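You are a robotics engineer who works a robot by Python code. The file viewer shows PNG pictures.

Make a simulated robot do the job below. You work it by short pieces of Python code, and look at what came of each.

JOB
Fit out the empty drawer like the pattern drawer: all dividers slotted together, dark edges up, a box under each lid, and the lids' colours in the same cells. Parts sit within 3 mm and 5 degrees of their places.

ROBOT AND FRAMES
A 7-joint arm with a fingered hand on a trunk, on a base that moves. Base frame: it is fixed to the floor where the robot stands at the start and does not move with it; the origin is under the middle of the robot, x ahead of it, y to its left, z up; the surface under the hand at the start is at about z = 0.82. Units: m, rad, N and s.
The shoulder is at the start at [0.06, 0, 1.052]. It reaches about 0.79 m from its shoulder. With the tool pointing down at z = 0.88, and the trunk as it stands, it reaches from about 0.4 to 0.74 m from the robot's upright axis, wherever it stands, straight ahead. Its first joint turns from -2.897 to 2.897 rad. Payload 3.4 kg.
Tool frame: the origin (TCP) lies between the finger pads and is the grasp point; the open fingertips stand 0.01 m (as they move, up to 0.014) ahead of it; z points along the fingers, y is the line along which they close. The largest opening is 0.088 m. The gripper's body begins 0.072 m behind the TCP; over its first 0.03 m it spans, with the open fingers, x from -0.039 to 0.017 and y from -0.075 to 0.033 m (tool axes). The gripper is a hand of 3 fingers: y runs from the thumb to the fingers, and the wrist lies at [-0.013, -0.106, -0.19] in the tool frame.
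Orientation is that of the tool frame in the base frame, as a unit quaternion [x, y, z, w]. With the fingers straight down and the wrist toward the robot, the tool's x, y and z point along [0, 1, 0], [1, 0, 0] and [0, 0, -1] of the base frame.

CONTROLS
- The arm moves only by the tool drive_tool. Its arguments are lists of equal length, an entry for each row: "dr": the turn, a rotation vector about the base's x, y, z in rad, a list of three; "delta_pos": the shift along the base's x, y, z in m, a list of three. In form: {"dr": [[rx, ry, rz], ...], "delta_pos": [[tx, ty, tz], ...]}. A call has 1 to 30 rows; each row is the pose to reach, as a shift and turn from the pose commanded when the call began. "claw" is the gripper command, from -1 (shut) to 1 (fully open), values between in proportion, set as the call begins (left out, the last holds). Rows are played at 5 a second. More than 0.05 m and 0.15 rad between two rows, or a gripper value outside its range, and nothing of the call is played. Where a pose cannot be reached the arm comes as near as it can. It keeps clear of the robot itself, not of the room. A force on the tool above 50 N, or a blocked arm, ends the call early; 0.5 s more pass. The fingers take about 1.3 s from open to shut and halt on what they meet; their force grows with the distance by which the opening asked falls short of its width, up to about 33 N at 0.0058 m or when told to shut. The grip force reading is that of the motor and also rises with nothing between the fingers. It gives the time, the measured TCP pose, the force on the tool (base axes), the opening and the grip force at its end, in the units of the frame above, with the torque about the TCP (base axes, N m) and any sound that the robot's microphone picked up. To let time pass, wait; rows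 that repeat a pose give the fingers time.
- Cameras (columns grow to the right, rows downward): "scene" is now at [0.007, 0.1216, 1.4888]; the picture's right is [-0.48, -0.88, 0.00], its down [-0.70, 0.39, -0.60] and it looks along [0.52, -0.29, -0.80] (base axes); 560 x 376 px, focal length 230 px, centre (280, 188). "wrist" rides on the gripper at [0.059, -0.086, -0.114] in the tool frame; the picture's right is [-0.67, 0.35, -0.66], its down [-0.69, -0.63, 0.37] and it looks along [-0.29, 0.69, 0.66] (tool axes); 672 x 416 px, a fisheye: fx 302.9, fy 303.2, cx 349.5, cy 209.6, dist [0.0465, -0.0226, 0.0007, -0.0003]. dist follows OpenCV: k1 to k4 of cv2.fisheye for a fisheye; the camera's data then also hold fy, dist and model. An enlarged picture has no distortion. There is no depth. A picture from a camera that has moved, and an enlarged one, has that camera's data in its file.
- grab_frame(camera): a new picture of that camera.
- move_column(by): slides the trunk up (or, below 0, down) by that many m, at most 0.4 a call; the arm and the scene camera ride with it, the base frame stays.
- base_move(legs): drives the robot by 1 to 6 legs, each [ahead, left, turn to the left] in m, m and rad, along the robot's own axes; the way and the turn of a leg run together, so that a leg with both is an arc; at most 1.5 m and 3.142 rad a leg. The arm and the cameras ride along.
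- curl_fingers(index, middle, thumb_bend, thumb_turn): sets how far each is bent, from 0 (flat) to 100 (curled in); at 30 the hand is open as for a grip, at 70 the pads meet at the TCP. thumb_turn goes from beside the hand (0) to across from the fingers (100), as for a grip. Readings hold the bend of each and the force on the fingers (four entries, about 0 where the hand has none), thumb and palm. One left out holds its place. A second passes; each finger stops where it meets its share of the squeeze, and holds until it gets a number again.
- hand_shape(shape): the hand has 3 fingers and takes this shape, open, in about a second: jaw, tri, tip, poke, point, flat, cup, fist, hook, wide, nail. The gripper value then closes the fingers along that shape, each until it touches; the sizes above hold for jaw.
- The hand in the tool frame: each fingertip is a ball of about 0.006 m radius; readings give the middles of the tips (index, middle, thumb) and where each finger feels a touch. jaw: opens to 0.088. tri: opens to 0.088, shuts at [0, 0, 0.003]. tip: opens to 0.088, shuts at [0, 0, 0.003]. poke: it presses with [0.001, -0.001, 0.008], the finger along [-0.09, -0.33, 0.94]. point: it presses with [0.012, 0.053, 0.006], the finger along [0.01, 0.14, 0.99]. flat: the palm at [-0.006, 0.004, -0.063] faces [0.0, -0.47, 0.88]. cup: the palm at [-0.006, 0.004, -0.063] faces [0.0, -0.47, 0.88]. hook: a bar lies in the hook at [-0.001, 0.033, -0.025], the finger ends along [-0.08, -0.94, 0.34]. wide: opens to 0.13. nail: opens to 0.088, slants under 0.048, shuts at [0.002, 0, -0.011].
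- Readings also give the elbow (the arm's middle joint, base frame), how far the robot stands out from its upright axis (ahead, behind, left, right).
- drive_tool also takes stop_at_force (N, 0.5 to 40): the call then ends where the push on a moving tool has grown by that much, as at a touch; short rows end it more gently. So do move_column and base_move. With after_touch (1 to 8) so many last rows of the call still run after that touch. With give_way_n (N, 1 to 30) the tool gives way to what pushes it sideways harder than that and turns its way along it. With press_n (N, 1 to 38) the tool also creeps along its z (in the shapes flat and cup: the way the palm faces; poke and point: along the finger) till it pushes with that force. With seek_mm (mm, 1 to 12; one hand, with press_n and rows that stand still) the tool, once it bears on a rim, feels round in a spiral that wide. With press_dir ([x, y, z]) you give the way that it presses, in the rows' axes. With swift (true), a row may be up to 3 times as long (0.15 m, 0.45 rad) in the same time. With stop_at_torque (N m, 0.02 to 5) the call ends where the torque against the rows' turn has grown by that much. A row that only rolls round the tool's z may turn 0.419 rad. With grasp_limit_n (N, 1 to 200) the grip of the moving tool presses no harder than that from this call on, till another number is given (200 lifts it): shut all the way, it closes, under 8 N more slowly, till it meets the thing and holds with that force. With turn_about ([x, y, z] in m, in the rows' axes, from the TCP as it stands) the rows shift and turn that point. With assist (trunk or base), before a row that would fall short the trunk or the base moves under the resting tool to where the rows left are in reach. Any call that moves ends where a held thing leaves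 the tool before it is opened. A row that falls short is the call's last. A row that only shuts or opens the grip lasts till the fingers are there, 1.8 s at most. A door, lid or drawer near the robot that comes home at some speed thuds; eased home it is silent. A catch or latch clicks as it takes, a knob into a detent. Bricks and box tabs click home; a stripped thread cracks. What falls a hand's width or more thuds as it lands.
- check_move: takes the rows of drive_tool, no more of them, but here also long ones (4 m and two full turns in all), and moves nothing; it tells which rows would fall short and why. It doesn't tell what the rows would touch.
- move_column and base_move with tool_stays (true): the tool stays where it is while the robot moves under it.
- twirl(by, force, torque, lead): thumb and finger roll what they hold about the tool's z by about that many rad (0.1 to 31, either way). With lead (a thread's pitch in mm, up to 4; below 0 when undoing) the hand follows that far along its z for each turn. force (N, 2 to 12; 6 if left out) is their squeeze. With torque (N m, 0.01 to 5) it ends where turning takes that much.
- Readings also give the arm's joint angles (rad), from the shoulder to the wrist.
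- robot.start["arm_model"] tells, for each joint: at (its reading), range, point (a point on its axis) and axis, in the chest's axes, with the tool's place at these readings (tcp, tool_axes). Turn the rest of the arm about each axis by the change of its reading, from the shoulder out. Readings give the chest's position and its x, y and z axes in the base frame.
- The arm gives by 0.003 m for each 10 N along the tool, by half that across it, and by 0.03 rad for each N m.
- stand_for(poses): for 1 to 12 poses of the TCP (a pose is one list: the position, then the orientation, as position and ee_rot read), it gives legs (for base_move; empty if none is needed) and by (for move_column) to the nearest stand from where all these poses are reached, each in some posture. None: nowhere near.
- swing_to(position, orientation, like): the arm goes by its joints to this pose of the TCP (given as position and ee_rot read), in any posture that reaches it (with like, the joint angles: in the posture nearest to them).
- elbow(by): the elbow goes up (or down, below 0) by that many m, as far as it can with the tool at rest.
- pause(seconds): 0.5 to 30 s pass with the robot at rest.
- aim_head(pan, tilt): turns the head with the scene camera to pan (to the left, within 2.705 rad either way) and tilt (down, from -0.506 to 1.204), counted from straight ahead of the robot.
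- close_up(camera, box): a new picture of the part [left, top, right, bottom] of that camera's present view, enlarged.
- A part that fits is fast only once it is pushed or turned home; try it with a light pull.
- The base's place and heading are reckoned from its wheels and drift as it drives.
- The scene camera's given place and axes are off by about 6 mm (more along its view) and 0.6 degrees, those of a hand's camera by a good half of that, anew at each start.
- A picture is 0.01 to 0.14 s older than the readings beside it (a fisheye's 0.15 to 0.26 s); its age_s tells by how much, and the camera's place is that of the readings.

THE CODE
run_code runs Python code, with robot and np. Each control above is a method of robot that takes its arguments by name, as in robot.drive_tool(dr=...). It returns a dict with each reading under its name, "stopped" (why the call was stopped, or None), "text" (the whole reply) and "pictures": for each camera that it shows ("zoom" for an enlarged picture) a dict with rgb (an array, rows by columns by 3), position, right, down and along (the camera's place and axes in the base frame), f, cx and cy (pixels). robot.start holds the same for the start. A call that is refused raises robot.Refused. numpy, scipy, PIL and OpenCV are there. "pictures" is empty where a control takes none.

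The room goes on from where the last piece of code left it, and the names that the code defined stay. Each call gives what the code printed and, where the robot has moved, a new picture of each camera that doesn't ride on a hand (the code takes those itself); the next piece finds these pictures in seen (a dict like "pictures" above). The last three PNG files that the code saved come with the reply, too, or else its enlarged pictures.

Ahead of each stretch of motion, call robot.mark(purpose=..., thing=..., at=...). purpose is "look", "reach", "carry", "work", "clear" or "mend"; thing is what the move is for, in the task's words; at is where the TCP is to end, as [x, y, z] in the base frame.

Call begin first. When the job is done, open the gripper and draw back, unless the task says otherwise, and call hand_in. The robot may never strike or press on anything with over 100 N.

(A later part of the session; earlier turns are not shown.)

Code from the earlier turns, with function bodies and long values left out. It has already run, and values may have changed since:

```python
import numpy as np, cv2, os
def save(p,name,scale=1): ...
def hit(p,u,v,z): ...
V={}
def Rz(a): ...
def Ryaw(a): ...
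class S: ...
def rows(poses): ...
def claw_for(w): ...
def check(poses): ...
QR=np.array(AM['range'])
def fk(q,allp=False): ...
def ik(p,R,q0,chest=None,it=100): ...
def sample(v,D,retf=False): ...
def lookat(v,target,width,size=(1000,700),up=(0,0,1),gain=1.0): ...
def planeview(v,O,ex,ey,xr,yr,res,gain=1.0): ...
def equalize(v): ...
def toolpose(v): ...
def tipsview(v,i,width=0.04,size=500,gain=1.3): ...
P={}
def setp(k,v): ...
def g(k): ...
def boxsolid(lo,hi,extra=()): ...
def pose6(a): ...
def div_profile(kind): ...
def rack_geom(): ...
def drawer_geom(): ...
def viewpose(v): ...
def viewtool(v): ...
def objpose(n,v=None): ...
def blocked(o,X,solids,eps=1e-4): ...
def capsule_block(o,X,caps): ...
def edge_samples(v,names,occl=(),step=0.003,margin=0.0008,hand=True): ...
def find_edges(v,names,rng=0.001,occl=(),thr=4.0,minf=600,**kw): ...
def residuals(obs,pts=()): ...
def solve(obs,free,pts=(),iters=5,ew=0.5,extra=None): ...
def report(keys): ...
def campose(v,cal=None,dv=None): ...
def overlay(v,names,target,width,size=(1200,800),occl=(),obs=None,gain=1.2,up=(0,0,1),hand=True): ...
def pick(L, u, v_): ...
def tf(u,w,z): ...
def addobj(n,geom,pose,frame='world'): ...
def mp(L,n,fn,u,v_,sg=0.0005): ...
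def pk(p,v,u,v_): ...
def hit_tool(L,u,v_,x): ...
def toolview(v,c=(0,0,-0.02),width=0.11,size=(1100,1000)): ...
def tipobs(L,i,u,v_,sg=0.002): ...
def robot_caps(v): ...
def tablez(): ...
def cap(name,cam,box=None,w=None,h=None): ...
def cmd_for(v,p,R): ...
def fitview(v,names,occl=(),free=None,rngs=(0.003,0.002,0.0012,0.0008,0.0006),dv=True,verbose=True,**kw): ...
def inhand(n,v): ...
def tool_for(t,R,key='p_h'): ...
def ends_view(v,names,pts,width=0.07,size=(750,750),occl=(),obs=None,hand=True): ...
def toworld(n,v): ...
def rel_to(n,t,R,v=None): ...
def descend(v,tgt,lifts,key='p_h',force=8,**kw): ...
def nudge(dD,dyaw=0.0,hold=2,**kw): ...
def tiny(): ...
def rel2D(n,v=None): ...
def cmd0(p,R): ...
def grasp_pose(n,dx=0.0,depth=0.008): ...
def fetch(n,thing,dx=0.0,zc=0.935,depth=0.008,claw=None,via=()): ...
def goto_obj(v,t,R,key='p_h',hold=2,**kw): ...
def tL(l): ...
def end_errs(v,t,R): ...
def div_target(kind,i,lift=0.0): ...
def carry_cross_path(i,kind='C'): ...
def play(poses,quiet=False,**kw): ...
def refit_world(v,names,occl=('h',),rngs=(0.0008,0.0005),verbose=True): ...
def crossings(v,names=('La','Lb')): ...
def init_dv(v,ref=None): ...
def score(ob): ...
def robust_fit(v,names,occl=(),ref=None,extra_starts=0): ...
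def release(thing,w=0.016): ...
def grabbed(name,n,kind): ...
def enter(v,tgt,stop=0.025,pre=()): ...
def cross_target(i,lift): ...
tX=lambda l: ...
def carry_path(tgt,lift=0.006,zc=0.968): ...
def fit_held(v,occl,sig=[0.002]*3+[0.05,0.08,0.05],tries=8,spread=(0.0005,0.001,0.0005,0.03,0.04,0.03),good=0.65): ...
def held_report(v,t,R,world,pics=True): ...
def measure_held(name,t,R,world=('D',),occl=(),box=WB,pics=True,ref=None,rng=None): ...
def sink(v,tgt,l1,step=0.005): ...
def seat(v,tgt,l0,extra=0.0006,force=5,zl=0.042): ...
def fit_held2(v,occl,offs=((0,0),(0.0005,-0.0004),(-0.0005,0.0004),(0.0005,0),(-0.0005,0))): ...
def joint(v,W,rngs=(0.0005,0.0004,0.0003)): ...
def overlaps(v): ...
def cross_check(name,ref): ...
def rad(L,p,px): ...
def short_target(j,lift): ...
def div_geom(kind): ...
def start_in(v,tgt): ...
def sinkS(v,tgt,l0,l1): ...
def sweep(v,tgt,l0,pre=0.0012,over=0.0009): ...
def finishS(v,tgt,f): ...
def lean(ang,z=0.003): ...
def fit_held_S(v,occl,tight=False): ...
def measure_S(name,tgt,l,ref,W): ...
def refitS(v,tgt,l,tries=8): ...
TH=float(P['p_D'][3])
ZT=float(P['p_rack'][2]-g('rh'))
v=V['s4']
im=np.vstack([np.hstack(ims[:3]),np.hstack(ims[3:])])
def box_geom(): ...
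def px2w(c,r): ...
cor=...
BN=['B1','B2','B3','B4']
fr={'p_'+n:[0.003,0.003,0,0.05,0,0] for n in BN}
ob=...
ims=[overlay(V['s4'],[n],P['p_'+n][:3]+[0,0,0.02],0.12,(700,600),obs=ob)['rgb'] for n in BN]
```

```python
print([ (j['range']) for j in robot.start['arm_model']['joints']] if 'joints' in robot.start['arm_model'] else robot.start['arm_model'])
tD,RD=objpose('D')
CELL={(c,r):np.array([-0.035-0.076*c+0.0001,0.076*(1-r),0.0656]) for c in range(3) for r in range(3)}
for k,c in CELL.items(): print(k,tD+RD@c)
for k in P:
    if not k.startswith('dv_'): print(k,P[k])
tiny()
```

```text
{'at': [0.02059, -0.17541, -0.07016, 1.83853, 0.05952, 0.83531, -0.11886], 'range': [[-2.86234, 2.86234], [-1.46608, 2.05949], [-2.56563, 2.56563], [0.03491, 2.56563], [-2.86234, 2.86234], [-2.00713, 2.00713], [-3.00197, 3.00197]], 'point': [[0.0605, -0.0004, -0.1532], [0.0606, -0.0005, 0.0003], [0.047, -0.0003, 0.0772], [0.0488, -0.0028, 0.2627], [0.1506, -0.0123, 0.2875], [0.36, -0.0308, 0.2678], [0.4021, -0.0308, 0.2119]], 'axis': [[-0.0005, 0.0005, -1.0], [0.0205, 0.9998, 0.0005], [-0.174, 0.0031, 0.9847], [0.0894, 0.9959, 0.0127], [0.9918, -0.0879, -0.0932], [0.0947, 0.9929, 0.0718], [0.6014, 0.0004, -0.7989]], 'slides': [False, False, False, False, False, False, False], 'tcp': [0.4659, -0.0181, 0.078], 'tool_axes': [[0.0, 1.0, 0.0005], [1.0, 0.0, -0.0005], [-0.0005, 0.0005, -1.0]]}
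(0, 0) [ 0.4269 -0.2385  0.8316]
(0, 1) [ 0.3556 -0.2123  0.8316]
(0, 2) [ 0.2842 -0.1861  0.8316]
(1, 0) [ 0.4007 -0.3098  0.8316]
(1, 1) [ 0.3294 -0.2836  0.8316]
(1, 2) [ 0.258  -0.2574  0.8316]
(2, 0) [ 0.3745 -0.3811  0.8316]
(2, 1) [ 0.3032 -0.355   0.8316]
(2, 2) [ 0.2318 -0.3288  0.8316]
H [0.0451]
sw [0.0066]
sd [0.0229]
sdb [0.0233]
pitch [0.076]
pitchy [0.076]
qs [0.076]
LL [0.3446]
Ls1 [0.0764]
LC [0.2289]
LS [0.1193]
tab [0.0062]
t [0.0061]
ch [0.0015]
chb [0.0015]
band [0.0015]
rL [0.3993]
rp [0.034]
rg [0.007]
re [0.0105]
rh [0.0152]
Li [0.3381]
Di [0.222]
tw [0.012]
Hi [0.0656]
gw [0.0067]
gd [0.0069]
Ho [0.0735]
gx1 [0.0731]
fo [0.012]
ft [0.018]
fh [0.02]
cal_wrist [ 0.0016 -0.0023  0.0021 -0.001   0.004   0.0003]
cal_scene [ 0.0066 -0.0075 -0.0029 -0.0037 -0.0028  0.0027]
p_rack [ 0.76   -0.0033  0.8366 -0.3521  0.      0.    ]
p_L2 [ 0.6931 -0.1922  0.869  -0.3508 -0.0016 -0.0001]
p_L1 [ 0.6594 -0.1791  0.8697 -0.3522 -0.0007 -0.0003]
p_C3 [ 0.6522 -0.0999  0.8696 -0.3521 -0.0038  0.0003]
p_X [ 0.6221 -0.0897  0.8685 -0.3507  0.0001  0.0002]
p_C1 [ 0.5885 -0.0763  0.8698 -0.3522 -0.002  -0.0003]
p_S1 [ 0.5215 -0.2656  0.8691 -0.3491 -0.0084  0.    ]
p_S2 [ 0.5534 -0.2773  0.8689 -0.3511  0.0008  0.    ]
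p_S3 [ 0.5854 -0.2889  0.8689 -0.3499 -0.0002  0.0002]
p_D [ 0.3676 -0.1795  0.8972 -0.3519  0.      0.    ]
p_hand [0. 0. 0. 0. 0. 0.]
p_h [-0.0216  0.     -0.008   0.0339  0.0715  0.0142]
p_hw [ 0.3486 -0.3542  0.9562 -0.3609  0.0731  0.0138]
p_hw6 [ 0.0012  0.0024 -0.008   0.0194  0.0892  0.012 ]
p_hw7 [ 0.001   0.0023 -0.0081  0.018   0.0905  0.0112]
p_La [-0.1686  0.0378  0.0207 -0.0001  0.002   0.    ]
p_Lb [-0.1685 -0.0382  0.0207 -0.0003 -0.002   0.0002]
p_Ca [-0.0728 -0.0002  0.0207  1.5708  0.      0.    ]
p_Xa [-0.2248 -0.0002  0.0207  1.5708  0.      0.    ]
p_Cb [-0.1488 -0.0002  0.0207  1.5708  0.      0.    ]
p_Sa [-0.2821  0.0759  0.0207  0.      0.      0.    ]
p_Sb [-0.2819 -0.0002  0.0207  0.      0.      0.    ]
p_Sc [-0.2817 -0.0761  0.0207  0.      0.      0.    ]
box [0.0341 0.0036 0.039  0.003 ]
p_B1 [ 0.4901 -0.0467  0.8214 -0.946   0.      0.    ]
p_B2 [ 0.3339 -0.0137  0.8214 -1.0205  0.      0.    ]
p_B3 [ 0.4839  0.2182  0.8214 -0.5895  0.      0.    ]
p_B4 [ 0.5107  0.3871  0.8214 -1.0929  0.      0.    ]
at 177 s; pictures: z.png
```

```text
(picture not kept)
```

```python
q0=np.array(S.last['joint angles'])
def feas(p,yaw,q=q0):
    # walk there
    p0,R0_=fk(q);c=np.array(S.last['chest position']);p0=p0+c
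    y0=np.arctan2(R0_[1,1],R0_[0,1])
    for s in np.linspace(0.1,1,10):
        q,e=ik(p0+(np.array(p)-p0)*s,Ryaw(y0+(yaw-y0)*s),q)
    m=np.minimum(q-QR[:,0],QR[:,1]-q)
    return q,e,m.min(),m.argmin()
np.set_printoptions(precision=2,suppress=True,linewidth=160)
for k in [(0,0),(1,0),(0,1),(2,1),(0,2),(1,2)]:
    p=tD+RD@CELL[k]
    for yaw in (TH+3*np.pi/4,TH+np.pi/4,TH-np.pi/4,TH-3*np.pi/4):
        print(k,round(yaw,2),*[ '%s e%.3f m%.2f j%d |'%feas([p[0],p[1],z],yaw) for z in (0.85,0.94)])
for n in BN:
    p=P['p_'+n]
    for d in (3*np.pi/4,np.pi/4,-np.pi/4):
        print(n,round(p[3]+d,2),*[ '%s e%.3f m%.2f j%d |'%feas([p[0],p[1],z],p[3]+d) for z in (0.84,0.94)])
np.set_printoptions(precision=4,suppress=True,linewidth=160)
tiny()
```

```text
(0, 0) 2.0 [ 0.73  1.06  0.13  0.99  0.18  1.67 -2.67] e0.000 m0.33 j6 | [ 0.74  0.93  0.17  0.93  0.19  1.85 -2.61] e0.000 m0.16 j5 |
(0, 0) 0.43 [ 0.88  0.59  0.07  1.83  0.93  0.73 -1.97] e0.000 m0.73 j3 | [ 0.86  0.39  0.05  1.8   0.79  0.9  -1.74] e0.000 m0.77 j3 |
(0, 0) -1.14 [-0.3   0.59 -0.81  2.11  2.86 -0.13 -2.06] e0.000 m0.00 j4 | [-0.68  0.52 -1.28  2.07  0.25  0.39  0.51] e0.000 m0.49 j3 |
(0, 0) -2.71 [ 0.21  0.89 -0.25  1.33  2.86 -1.4  -0.74] e0.000 m0.00 j4 | [-0.34  1.42 -1.63  1.29  0.8   1.76  1.65] e0.000 m0.25 j5 |
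(1, 0) 2.0 [ 0.81  1.24  0.06  0.64  0.16  1.86 -2.78] e0.000 m0.15 j5 | [ 0.84  1.15  0.18  0.54  0.1   2.01 -2.7 ] e0.019 m0.00 j5 |
(1, 0) 0.43 [ 0.97  0.7   0.    1.63  0.86  0.89 -1.99] e0.000 m0.93 j3 | [ 0.95  0.52 -0.02  1.6   0.77  1.05 -1.81] e0.000 m0.96 j5 |
(1, 0) -1.14 [ 0.13  0.54 -0.58  2.04  2.53 -0.09 -1.97] e0.000 m0.33 j4 | [-0.31  0.46 -1.1   2.01  0.33  0.34  0.24] e0.000 m0.56 j3 |
(1, 0) -2.71 [ 0.32  0.93 -0.33  1.27  2.86 -1.34 -0.89] e0.000 m0.00 j4 | [-0.15  1.39 -1.58  1.23  0.75  1.66  1.57] e0.000 m0.35 j5 |
(0, 1) 2.0 [ 0.81  0.78  0.14  1.51  0.17  1.45 -2.76] e0.000 m0.24 j6 | [ 0.84  0.61  0.18  1.47  0.18  1.65 -2.7 ] e0.000 m0.30 j6 |
(0, 1) 0.43 [ 0.99  0.41  0.08  2.14  1.02  0.72 -2.19] e0.000 m0.43 j3 | [ 0.96  0.17  0.04  2.1   0.83  0.9  -1.89] e0.000 m0.46 j3 |
(0, 1) -1.14 [-0.62  0.51 -1.12  2.42  2.86  0.   -2.05] e0.000 m0.00 j4 | [ 1.14 -0.08  0.66  2.38 -0.87  0.44  1.4 ] e0.000 m0.18 j3 |
(0, 1) -2.71 [ 0.09  0.66 -0.35  1.77  2.86 -1.21 -0.7 ] e0.000 m0.00 j4 | [ 0.46  0.43  0.09  1.73  2.65 -1.48 -0.63] e0.000 m0.21 j4 |
(2, 1) 2.0 [ 0.98  1.06  0.01  0.98  0.09  1.74 -2.99] e0.000 m0.01 j6 | [ 1.    0.92  0.04  0.93  0.08  1.93 -2.96] e0.000 m0.04 j6 |
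(2, 1) 0.43 [ 1.16  0.69 -0.07  1.66  0.83  1.04 -2.17] e0.000 m0.83 j6 | [ 1.14  0.51 -0.09  1.62  0.75  1.2  -2.01] e0.000 m0.81 j5 |
(2, 1) -1.14 [ 0.48  0.42 -0.5   2.2   2.55  0.08 -2.27] e0.000 m0.32 j4 | [ 0.11  0.19 -0.88  2.16  0.11  0.22  0.1 ] e0.000 m0.40 j3 |
(2, 1) -2.71 [ 0.35  0.79 -0.5   1.6   2.86 -1.09 -1.03] e0.000 m0.00 j4 | [-0.15  1.36 -1.61  1.57  0.73  1.43  1.32] e0.000 m0.58 j5 |
(0, 2) 2.0 [ 0.89  0.57  0.13  1.88  0.16  1.31 -2.85] e0.000 m0.15 j6 | [ 0.92  0.36  0.17  1.85  0.17  1.55 -2.81] e0.000 m0.19 j6 |
(0, 2) 0.43 [ 1.1   0.25  0.04  2.39  1.04  0.75 -2.38] e0.000 m0.17 j3 | [ 1.06 -0.04 -0.01  2.35  0.82  0.96 -2.03] e0.000 m0.21 j3 |
(0, 2) -1.14 [-1.12  0.46 -1.59  2.57  2.86  0.08 -2.08] e0.102 m0.00 j3 | [ 1.61 -0.73  0.97  2.57  0.71  0.42 -0.04] e0.058 m0.00 j3 |
(0, 2) -2.71 [-0.1   0.48 -0.53  2.12  2.86 -1.06 -0.67] e0.000 m0.00 j4 | [ 0.68  0.19  0.31  2.09  2.63 -1.39 -0.57] e0.000 m0.23 j4 |
(1, 2) 2.0 [ 0.99  0.67  0.06  1.7   0.09  1.41 -2.97] e0.000 m0.03 j6 | [ 1.02  0.48  0.1   1.66  0.09  1.63 -2.94] e0.000 m0.06 j6 |
(1, 2) 0.43 [ 1.19  0.39 -0.05  2.17  0.9   0.9  -2.37] e0.000 m0.40 j3 | [ 1.15  0.15 -0.09  2.13  0.76  1.09 -2.12] e0.000 m0.44 j3 |
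(1, 2) -1.14 [-0.39  0.3  -1.25  2.57  2.86  0.2  -2.47] e0.034 m0.00 j3 | [ 1.62 -0.35  0.71  2.57  0.31  0.22 -0.01] e0.003 m0.00 j3 |
(1, 2) -2.71 [-0.    0.55 -0.67  2.07  2.86 -0.96 -0.88] e0.000 m0.00 j4 | [ 0.69  0.22  0.09  2.04  2.56 -1.31 -0.75] e0.000 m0.31 j4 |
B1 1.41 [ 0.53  0.77  0.24  1.57  0.55  1.01 -2.1 ] e0.000 m0.90 j6 | [ 0.56  0.57  0.29  1.54  0.52  1.2  -1.95] e0.000 m0.81 j5 |
B1 -0.16 [-0.03  0.42 -0.16  2.18  2.86  0.1  -2.79] e0.000 m0.00 j4 | [ 0.19  0.14  0.07  2.15 -0.14  0.22  0.16] e0.000 m0.42 j3 |
B1 -1.73 [-0.56  0.8  -0.55  1.65  2.86 -0.99 -1.11] e0.000 m0.00 j4 | [ 0.25  0.56  0.5   1.61  2.28 -1.42 -0.87] e0.000 m0.58 j4 |
B2 1.34 [ 0.74  0.34  0.33  2.34  0.79  0.79 -2.42] e0.000 m0.22 j3 | [ 0.75  0.    0.33  2.31  0.72  1.1  -2.19] e0.000 m0.26 j3 |
B2 -0.24 [ 1.04 -0.35  1.1   2.57  2.7   0.21 -2.3 ] e0.189 m0.00 j3 | [ 0.9  -0.82  0.8   2.57  1.06  0.53 -0.67] e0.115 m0.00 j3 |
B2 -1.81 [-1.07  0.49 -0.79  2.29  2.86 -0.86 -0.83] e0.000 m0.00 j4 | [ 0.63  0.09  0.97  2.25  2.52 -1.3  -0.67] e0.000 m0.32 j3 |
B3 1.77 [ 0.02  0.86  0.39  1.46  0.46  0.89 -1.83] e0.000 m1.11 j3 | [ 0.11  0.69  0.53  1.42  0.36  1.06 -1.65] e0.000 m0.95 j5 |
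B3 0.2 [-0.92  0.58 -0.45  1.98  2.86 -0.03 -2.45] e0.000 m0.00 j4 | [ 1.65 -0.57  1.99  1.94  0.82  0.4  -0.3 ] e0.000 m0.57 j2 |
B3 -1.37 [ 2.15 -1.    2.57  1.24  2.86 -1.28 -1.04] e0.077 m0.00 j2 | [-0.23  0.92  0.81  1.19  2.06 -1.76 -0.74] e0.000 m0.25 j5 |
B4 1.26 [-0.58  0.99  0.    1.16  0.73  0.6  -1.21] e0.000 m1.07 j1 | [-0.35  0.85  0.4   1.11  0.16  0.72 -0.81] e0.000 m1.08 j3 |
B4 -0.31 [ 2.02 -1.13  2.57  0.99  2.86 -0.86 -1.77] e0.062 m0.00 j2 | [ 1.76 -1.37  1.65  0.94  0.9   1.17  0.83] e0.000 m0.10 j1 |
B4 -1.88 [ 2.27 -1.47  2.57  0.18  2.86 -1.99 -0.55] e0.224 m0.00 j1 | [ 2.21 -1.22  2.57  0.41  2.86 -1.93 -0.61] e0.201 m0.00 j2 |
at 177 s; pictures: z.png
```

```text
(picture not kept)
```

```python
ims=[]
for vn in ['s1','s4','w57','w64']:
    v=V[vn]
    L=lookat(v,tf(0.44,-0.555,ZT+0.02),0.32,(750,600),gain=1.2);ims.append(L['rgb'])
    if vn=='s1': L1=L
save(np.vstack([np.hstack(ims[:2]),np.hstack(ims[2:])]),'a.png')
r=robot.grab_frame(camera='scene');save(r['pictures']['scene']['rgb'],'b.png',2)
```

```text
at 177 s; pictures: a.png, b.png
```

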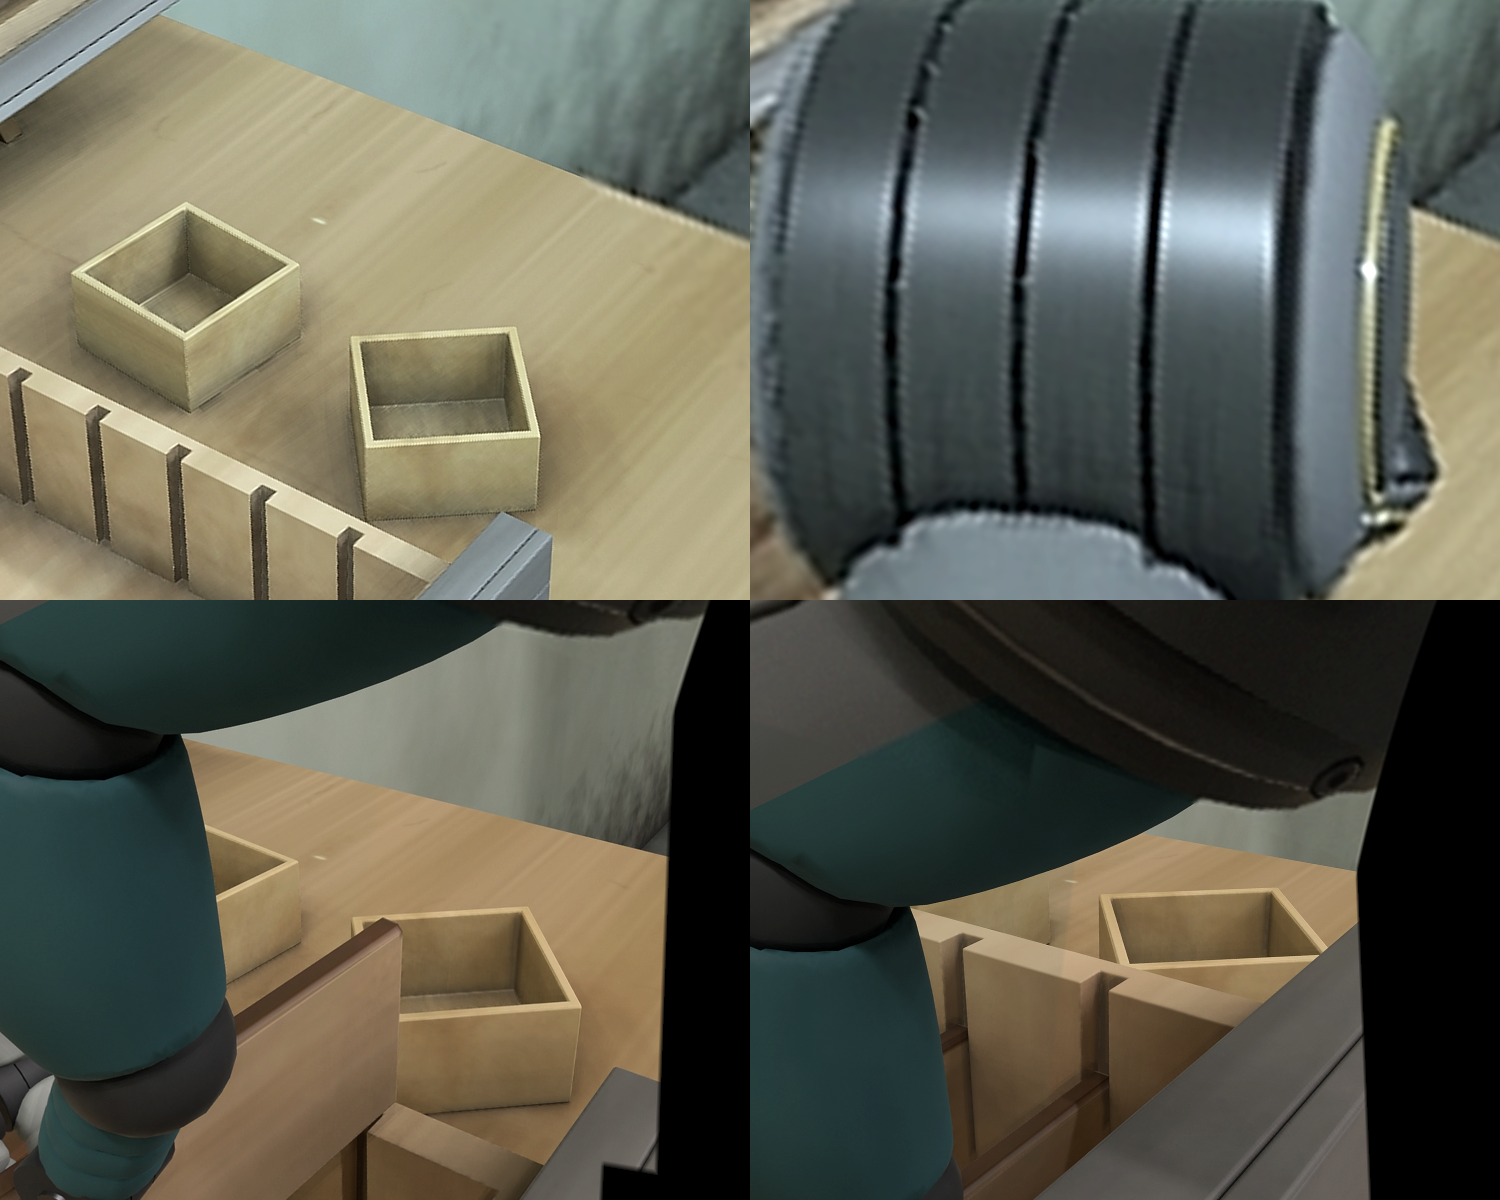

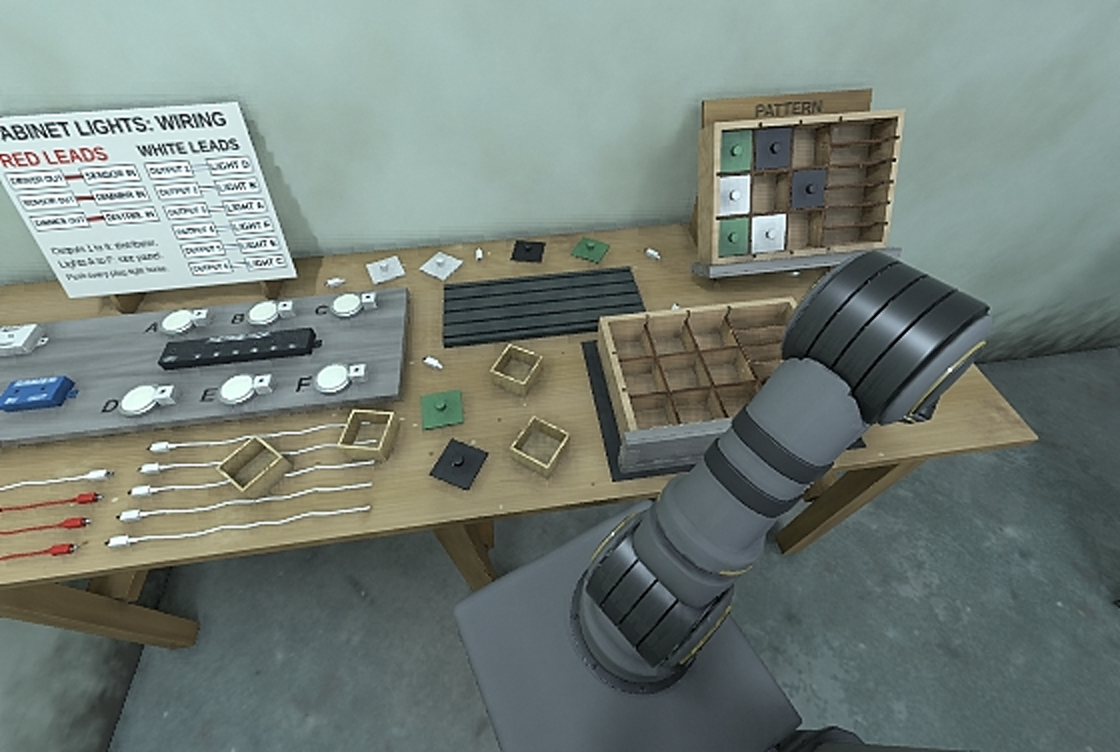

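```python
for n,cs in {'B5':[(186,203),(299,264),(186,340),(72,274)],'B6':[(350,337),(516,327),(540,438),(365,448)]}.items():
    X=np.array([hit(L1,np.array(c[0]),np.array(c[1]),ZT+0.039) for c in cs]);d=(X[1]-X[0])+(X[2]-X[3]);yaw=np.arctan2(d[1],d[0]);yaw=(yaw-TH+np.pi/4)%(np.pi/2)-np.pi/4+TH
    addobj(n,box_geom,[*X.mean(0)[:2],ZT,yaw,0,0]);print(n,P['p_'+n],np.linalg.norm(X-np.roll(X,1,0),axis=1))
fr={'p_'+n:[0.003,0.003,0,0.05,0,0] for n in ['B5','B6']}
for rng in (0.002,0.0012,0.0008,0.0006):
    ob=find_edges(V['s1'],['B5','B6'],rng,['D']);print(solve(ob,fr))
report(fr)
save(overlay(V['s1'],['B5','B6'],tf(0.44,-0.555,ZT+0.02),0.24,(1200,800),obs=ob,occl=['D'])['rgb'],'a.png')
np.set_printoptions(precision=2,suppress=True,linewidth=160)
for n in ['B5','B6']:
    p=P['p_'+n]
    for d in (3*np.pi/4,np.pi/4,-np.pi/4):
        print(n,round(p[3]+d,2),*[ '%s e%.3f m%.2f j%d |'%feas([p[0],p[1],z],p[3]+d) for z in (0.845,0.94)])
np.set_printoptions(precision=4,suppress=True,linewidth=160)
```

```text
B5 [ 0.298  -0.6495  0.8214 -0.4595  0.      0.    ] [0.0677 0.0668 0.0676 0.0669]
B6 [ 0.1757 -0.6028  0.8214  0.3469  0.      0.    ] [0.068  0.0681 0.0687 0.0679]
(421, 0.23798734262022894, 0.9738717339667459)
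(419, 0.20808980705294639, 1.0)
(419, 0.21223873238681376, 1.0)
(419, 0.2100638056297571, 1.0)
p_B5       [ 0.2985 -0.65    0.8214 -0.4696  0.      0.    ] +- [0.0001 0.0002 0.     0.006  0.     0.    ]
p_B6       [ 0.176  -0.6033  0.8214  0.3533  0.      0.    ] +- [0.0001 0.0002 0.     0.004  0.     0.    ]
B5 1.89 [ 1.11  1.37 -0.54  0.41  0.55  1.83 -3.  ] e0.201 m0.00 j6 | [ 1.1   1.26 -0.67  0.41  0.65  1.93 -3.  ] e0.207 m0.00 j6 |
B5 0.32 [ 1.29  1.38 -0.34  0.42  0.99  1.34 -1.86] e0.110 m0.39 j3 | [ 1.34  1.35 -0.29  0.2   0.92  1.55 -1.69] e0.118 m0.17 j3 |
B5 -1.25 [ 1.1   1.51 -0.9   0.3   0.98  0.8  -0.11] e0.012 m0.26 j3 | [ 1.17  1.39 -0.81  0.15  0.81  0.99 -0.03] e0.016 m0.12 j3 |
B6 2.71 [ 1.36  1.39  0.57  0.41 -0.98  1.81 -3.  ] e0.298 m0.00 j6 | [ 1.35  1.25  0.61  0.41 -1.    1.95 -3.  ] e0.317 m0.00 j6 |
B6 1.14 [ 1.4   1.4  -0.41  0.36  0.72  1.87 -2.65] e0.117 m0.14 j5 | [ 1.4   1.27 -0.51  0.34  0.83  1.95 -2.62] e0.118 m0.06 j5 |
B6 -0.43 [ 1.46  1.34 -0.31  0.51  0.97  1.14 -1.41] e0.000 m0.48 j3 | [ 1.49  1.27 -0.32  0.32  0.91  1.32 -1.24] e0.000 m0.28 j3 |
at 177 s; pictures: a.png
```

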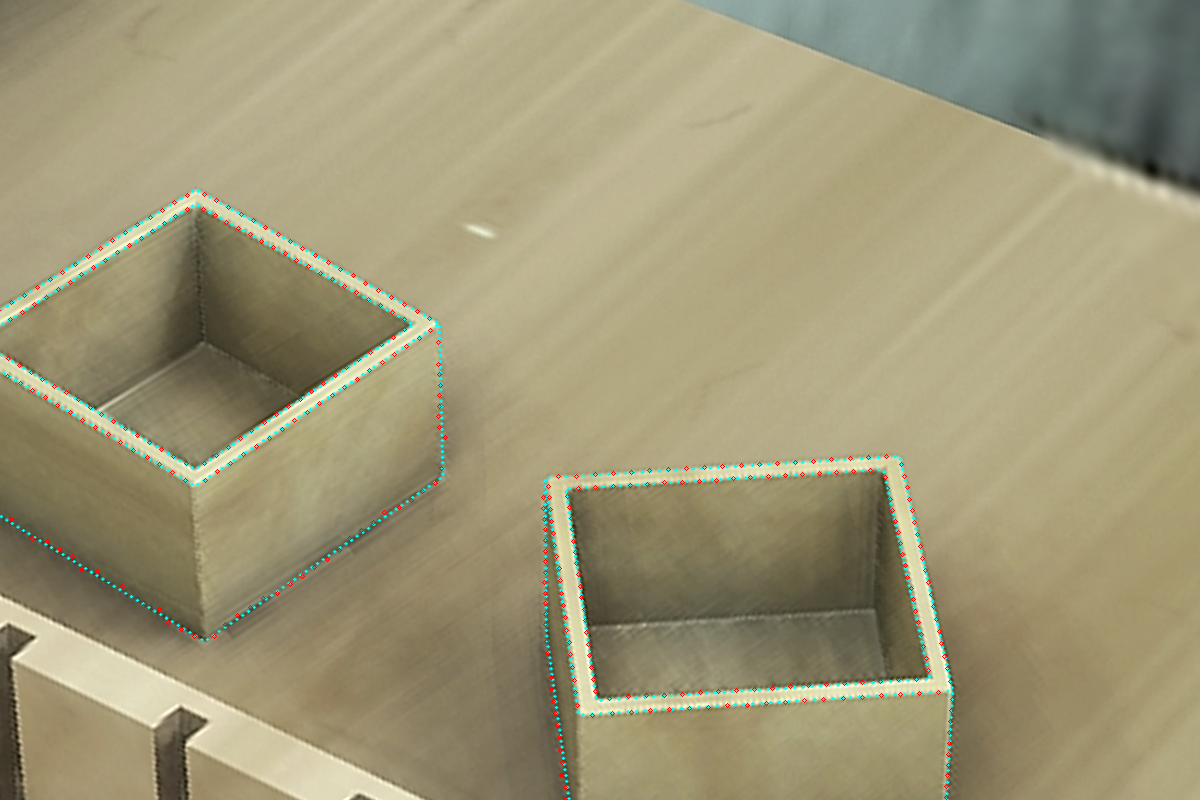

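```python
v=cap('s5','scene')
L=lookat(v,[0.2,-0.05,0.5],1.6,(1500,1100),up=(1,0,0),gain=1.3);save(L,'a.png');L5=L
p=r['pictures']['scene']
for z in (0.2,0.3,0.4,0.5,0.7,0.8): print(z,hit(p,np.array(455/2),np.array(607/2),z),hit(p,np.array(802/2),np.array(722/2),z))
```

```text
0.2 [0.3346 0.246  0.2   ] [-0.2588 -0.3509  0.2   ]
0.3 [0.3091 0.2362 0.3   ] [-0.2382 -0.3143  0.3   ]
0.4 [0.2837 0.2265 0.4   ] [-0.2177 -0.2777  0.4   ]
0.5 [0.2582 0.2168 0.5   ] [-0.1971 -0.2412  0.5   ]
0.7 [0.2073 0.1973 0.7   ] [-0.1559 -0.168   0.7   ]
0.8 [0.1818 0.1875 0.8   ] [-0.1353 -0.1314  0.8   ]
at 177 s; pictures: a.png
```

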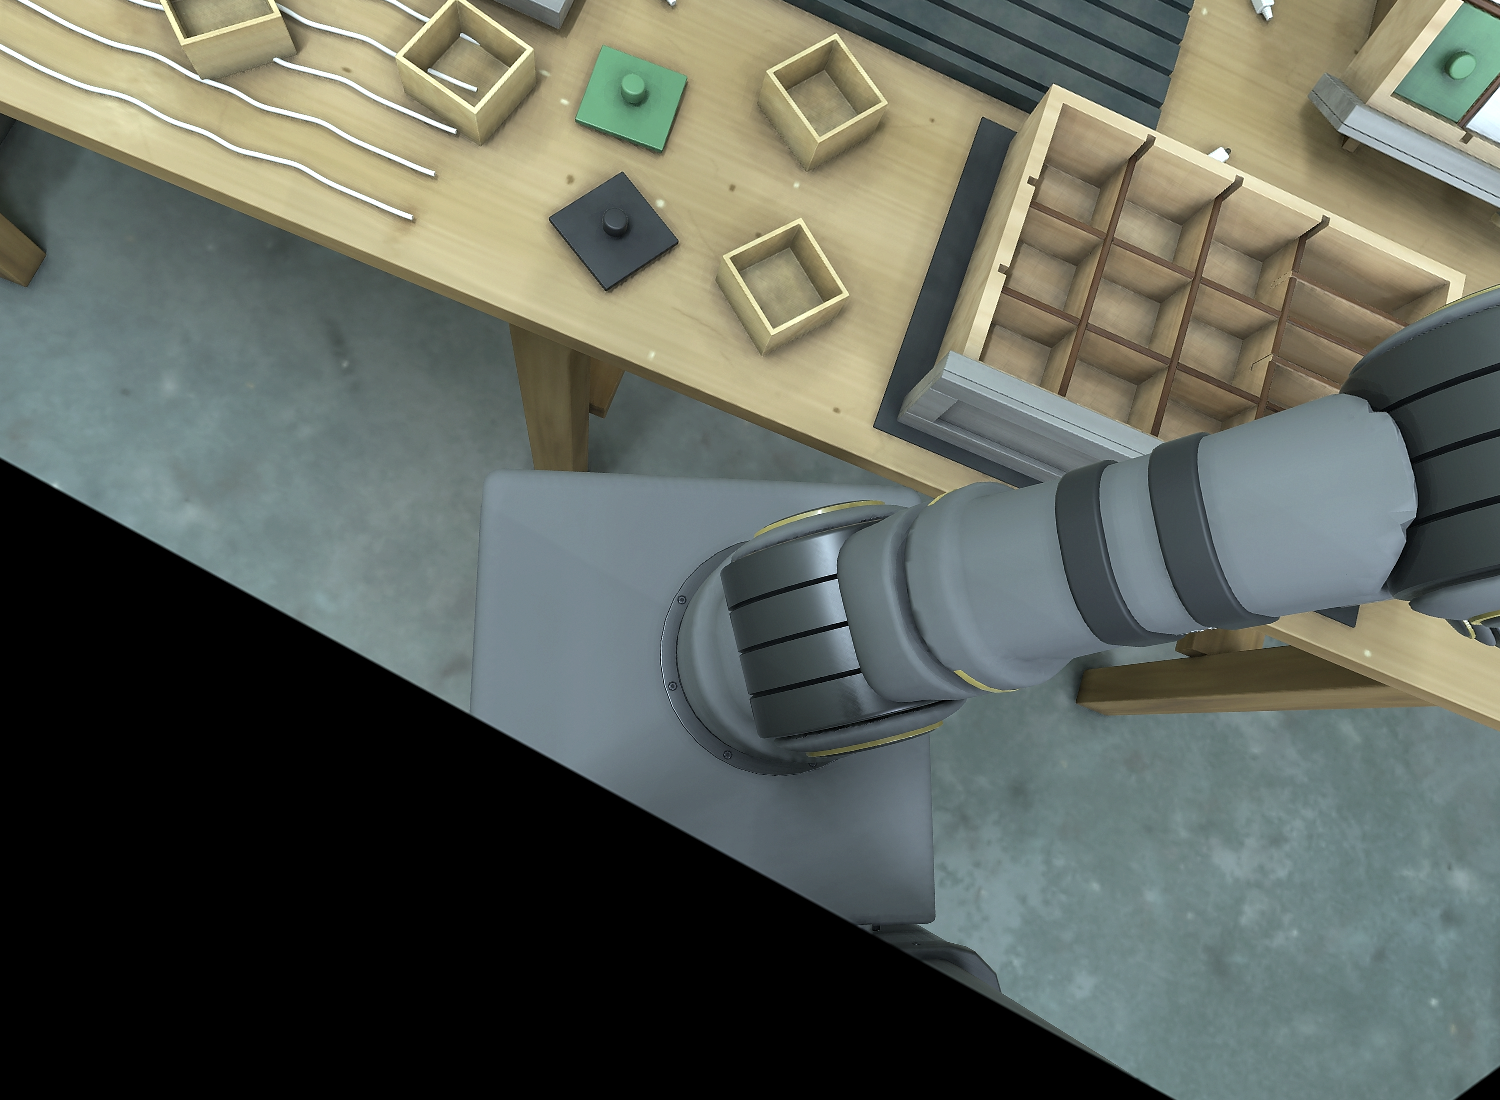

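```python
A=lambda *a:[np.array(float(x)) for x in a]
def tfi(p): return Rz(-TH)@p
for z in (0.6,0.7,0.74,0.77,0.8,0.85):
    print(z,'flange',hit(L5,*A(775,655),z)[:2],hit(L5,*A(660,655),z)[:2],hit(L5,*A(775,775),z)[:2],'corners',[hit(L5,*A(*c),z)[:2].round(3) for c in [(488,473),(918,490),(935,922)]])
for c in [(0,103),(600,347),(1500,720)]: print('edge',tfi(hit(L5,*A(*c),ZT)))
for c in [(1080,712),(1078,675),(603,417),(590,412),(28,286),(45,255),(1190,657)]: print('foot',c,hit(L5,*A(*c),0.0),tfi(hit(L5,*A(*c),0.0)))
ims=[lookat(v,hit(L5,*A(*c),0.7),w,(750,600),up=(1,0,0),gain=1.5)['rgb'] for c,w in [((560,420),0.3),((930,490),0.2),((1200,670),0.4),((930,930),0.3)]]
save(np.vstack([np.hstack(ims[:2]),np.hstack(ims[2:])]),'a.png')
```

```text
0.6 flange [ 0.0809 -0.0565] [0.0795 0.0518] [-0.0294 -0.056 ] corners [array([0.246, 0.214]), array([ 0.248, -0.203]), array([-0.163, -0.206])]
0.7 flange [ 0.0731 -0.0364] [0.0718 0.0597] [-0.0248 -0.036 ] corners [array([0.219, 0.204]), array([ 0.221, -0.167]), array([-0.143, -0.169])]
0.74 flange [ 0.07   -0.0284] [0.0688 0.0629] [-0.023  -0.0279] corners [array([0.209, 0.2  ]), array([ 0.21 , -0.152]), array([-0.135, -0.154])]
0.77 flange [ 0.0676 -0.0224] [0.0665 0.0653] [-0.0216 -0.0219] corners [array([0.201, 0.196]), array([ 0.202, -0.141]), array([-0.129, -0.143])]
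0.8 flange [ 0.0653 -0.0163] [0.0642 0.0676] [-0.0202 -0.0159] corners [array([0.193, 0.193]), array([ 0.194, -0.13 ]), array([-0.124, -0.132])]
0.85 flange [ 0.0614 -0.0063] [0.0604 0.0716] [-0.0179 -0.0059] corners [array([0.18 , 0.188]), array([ 0.181, -0.112]), array([-0.114, -0.114])]
edge [0.2251 0.6443 0.8214]
edge [0.2279 0.2081 0.8214]
edge [ 0.2272 -0.5627  0.8214]
foot (1080, 712) [ 0.0404 -0.6913  0.    ] [ 0.2762 -0.635   0.    ]
foot (1078, 675) [ 0.1012 -0.6919  0.    ] [ 0.3335 -0.6146  0.    ]
foot (603, 417) [0.5048 0.1024 0.    ] [0.4385 0.2701 0.    ]
foot (590, 412) [0.5119 0.1232 0.    ] [0.4381 0.2921 0.    ]
foot (28, 286) [0.6592 0.9512 0.    ] [0.2909 1.1201 0.    ]
foot (45, 255) [0.7104 0.9348 0.    ] [0.3447 1.1223 0.    ]
foot (1190, 657) [ 0.1338 -0.9006  0.    ] [ 0.436  -0.7993  0.    ]
at 177 s; pictures: a.png
```

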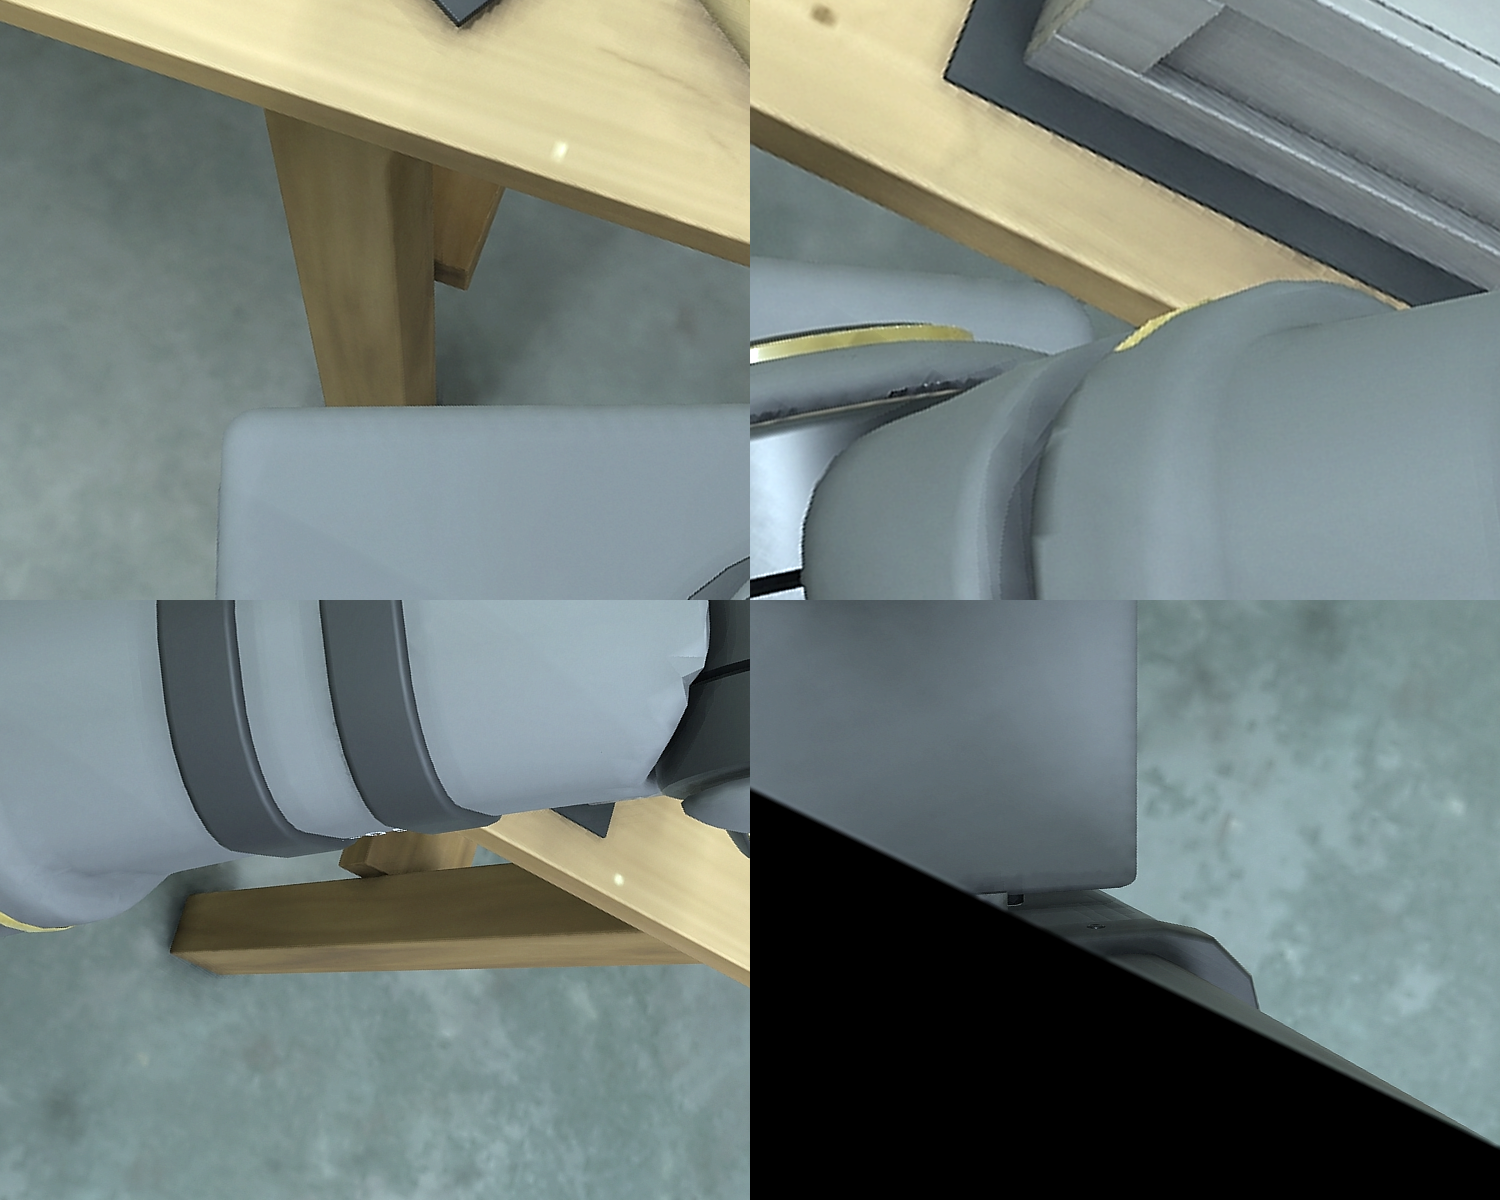

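```python
def seen_in(p):
    out=[]
    for k,v in V.items():
        if v['cam']!='wrist' or not v['tiles']: continue
        o,Rc=viewpose(v);D=(np.array(p)-o)@Rc;d=np.linalg.norm(D)
        if D[2]/d<0.3: continue
        _,f=sample(v,(D/d)[None,None,:],True)
        if f.max()>600 and not capsule_block(o,np.array([p]),robot_caps(v))[0]: out.append((round(d,3),k))
    return sorted(out)
for nm,p in {'green':tf(0.83,-0.07,ZT+0.01),'dark':tf(0.85,0.07,ZT+0.01),'white':tf(0.82,0.26,ZT+0.01),'g2':tf(0.43,0.26,ZT+0.01)}.items(): print(nm,seen_in(p)[:8])
print('chest',seen_in(np.array([0.17,-0.1,0.86]))[:8])
ims=[]
for (u,w) in [(0.835,0.40),(0.83,0.265),(0.86,0.065),(0.84,-0.075)]:
    L=lookat(V['s5'],tf(u,w,ZT+0.01),0.14,(700,500),gain=1.2);ims.append(L['rgb'])
save(np.vstack([np.hstack(ims[:2]),np.hstack(ims[2:])]),'a.png')
```

```text
green [(np.float64(0.314), 'w43'), (np.float64(0.344), 'w51'), (np.float64(0.375), 'w56'), (np.float64(0.5), 'w48'), (np.float64(0.501), 'w47'), (np.float64(0.511), 'w7'), (np.float64(0.511), 'w8'), (np.float64(0.511), 'w9')]
dark [(np.float64(0.267), 'w2'), (np.float64(0.296), 'w10'), (np.float64(0.311), 'w1'), (np.float64(0.328), 'w43'), (np.float64(0.343), 'w16'), (np.float64(0.359), 'w51'), (np.float64(0.369), 'w20'), (np.float64(0.391), 'w56')]
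white [(np.float64(0.28), 'w2'), (np.float64(0.303), 'w10'), (np.float64(0.304), 'w16'), (np.float64(0.321), 'w1'), (np.float64(0.338), 'w20'), (np.float64(0.366), 'w26'), (np.float64(0.639), 'w0')]
g2 [(np.float64(0.43), 'w0')]
chest []
at 177 s; pictures: a.png
```

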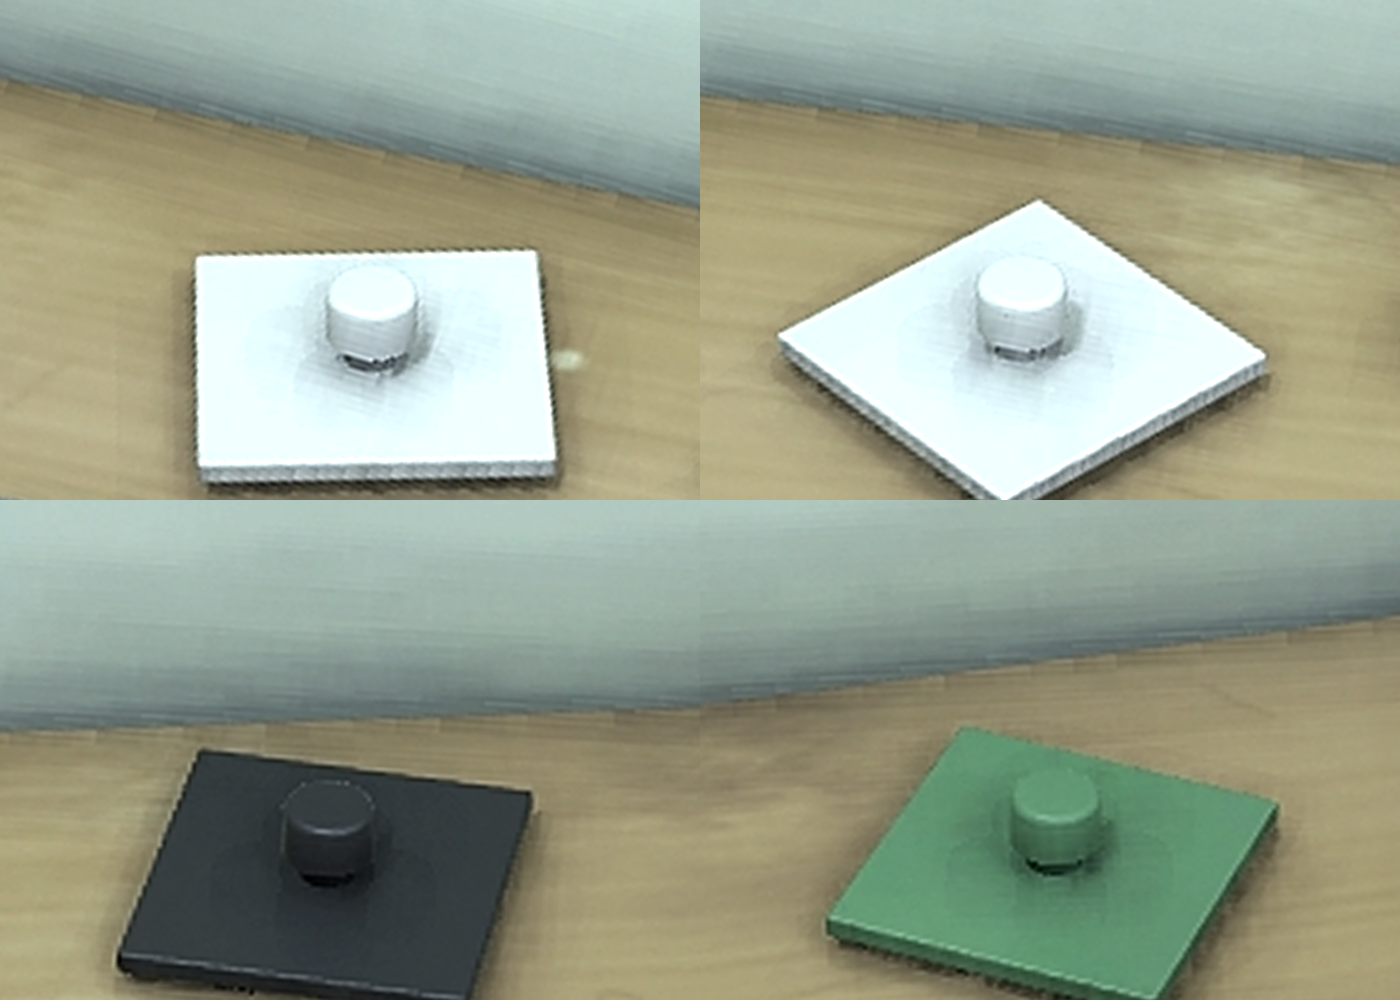

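```python
ims=[];LLs=[]
for vn,(u,w) in [('w2',(0.845,0.065)),('w2',(0.82,0.265)),('w43',(0.83,-0.075)),('w10',(0.82,0.265))]:
    L=lookat(V[vn],tf(u,w,ZT+0.01),0.12,(750,500),gain=1.3);ims.append(L['rgb']);LLs.append(L)
save(np.vstack([np.hstack(ims[:2]),np.hstack(ims[2:])]),'a.png')
```

```text
at 177 s; pictures: a.png
```

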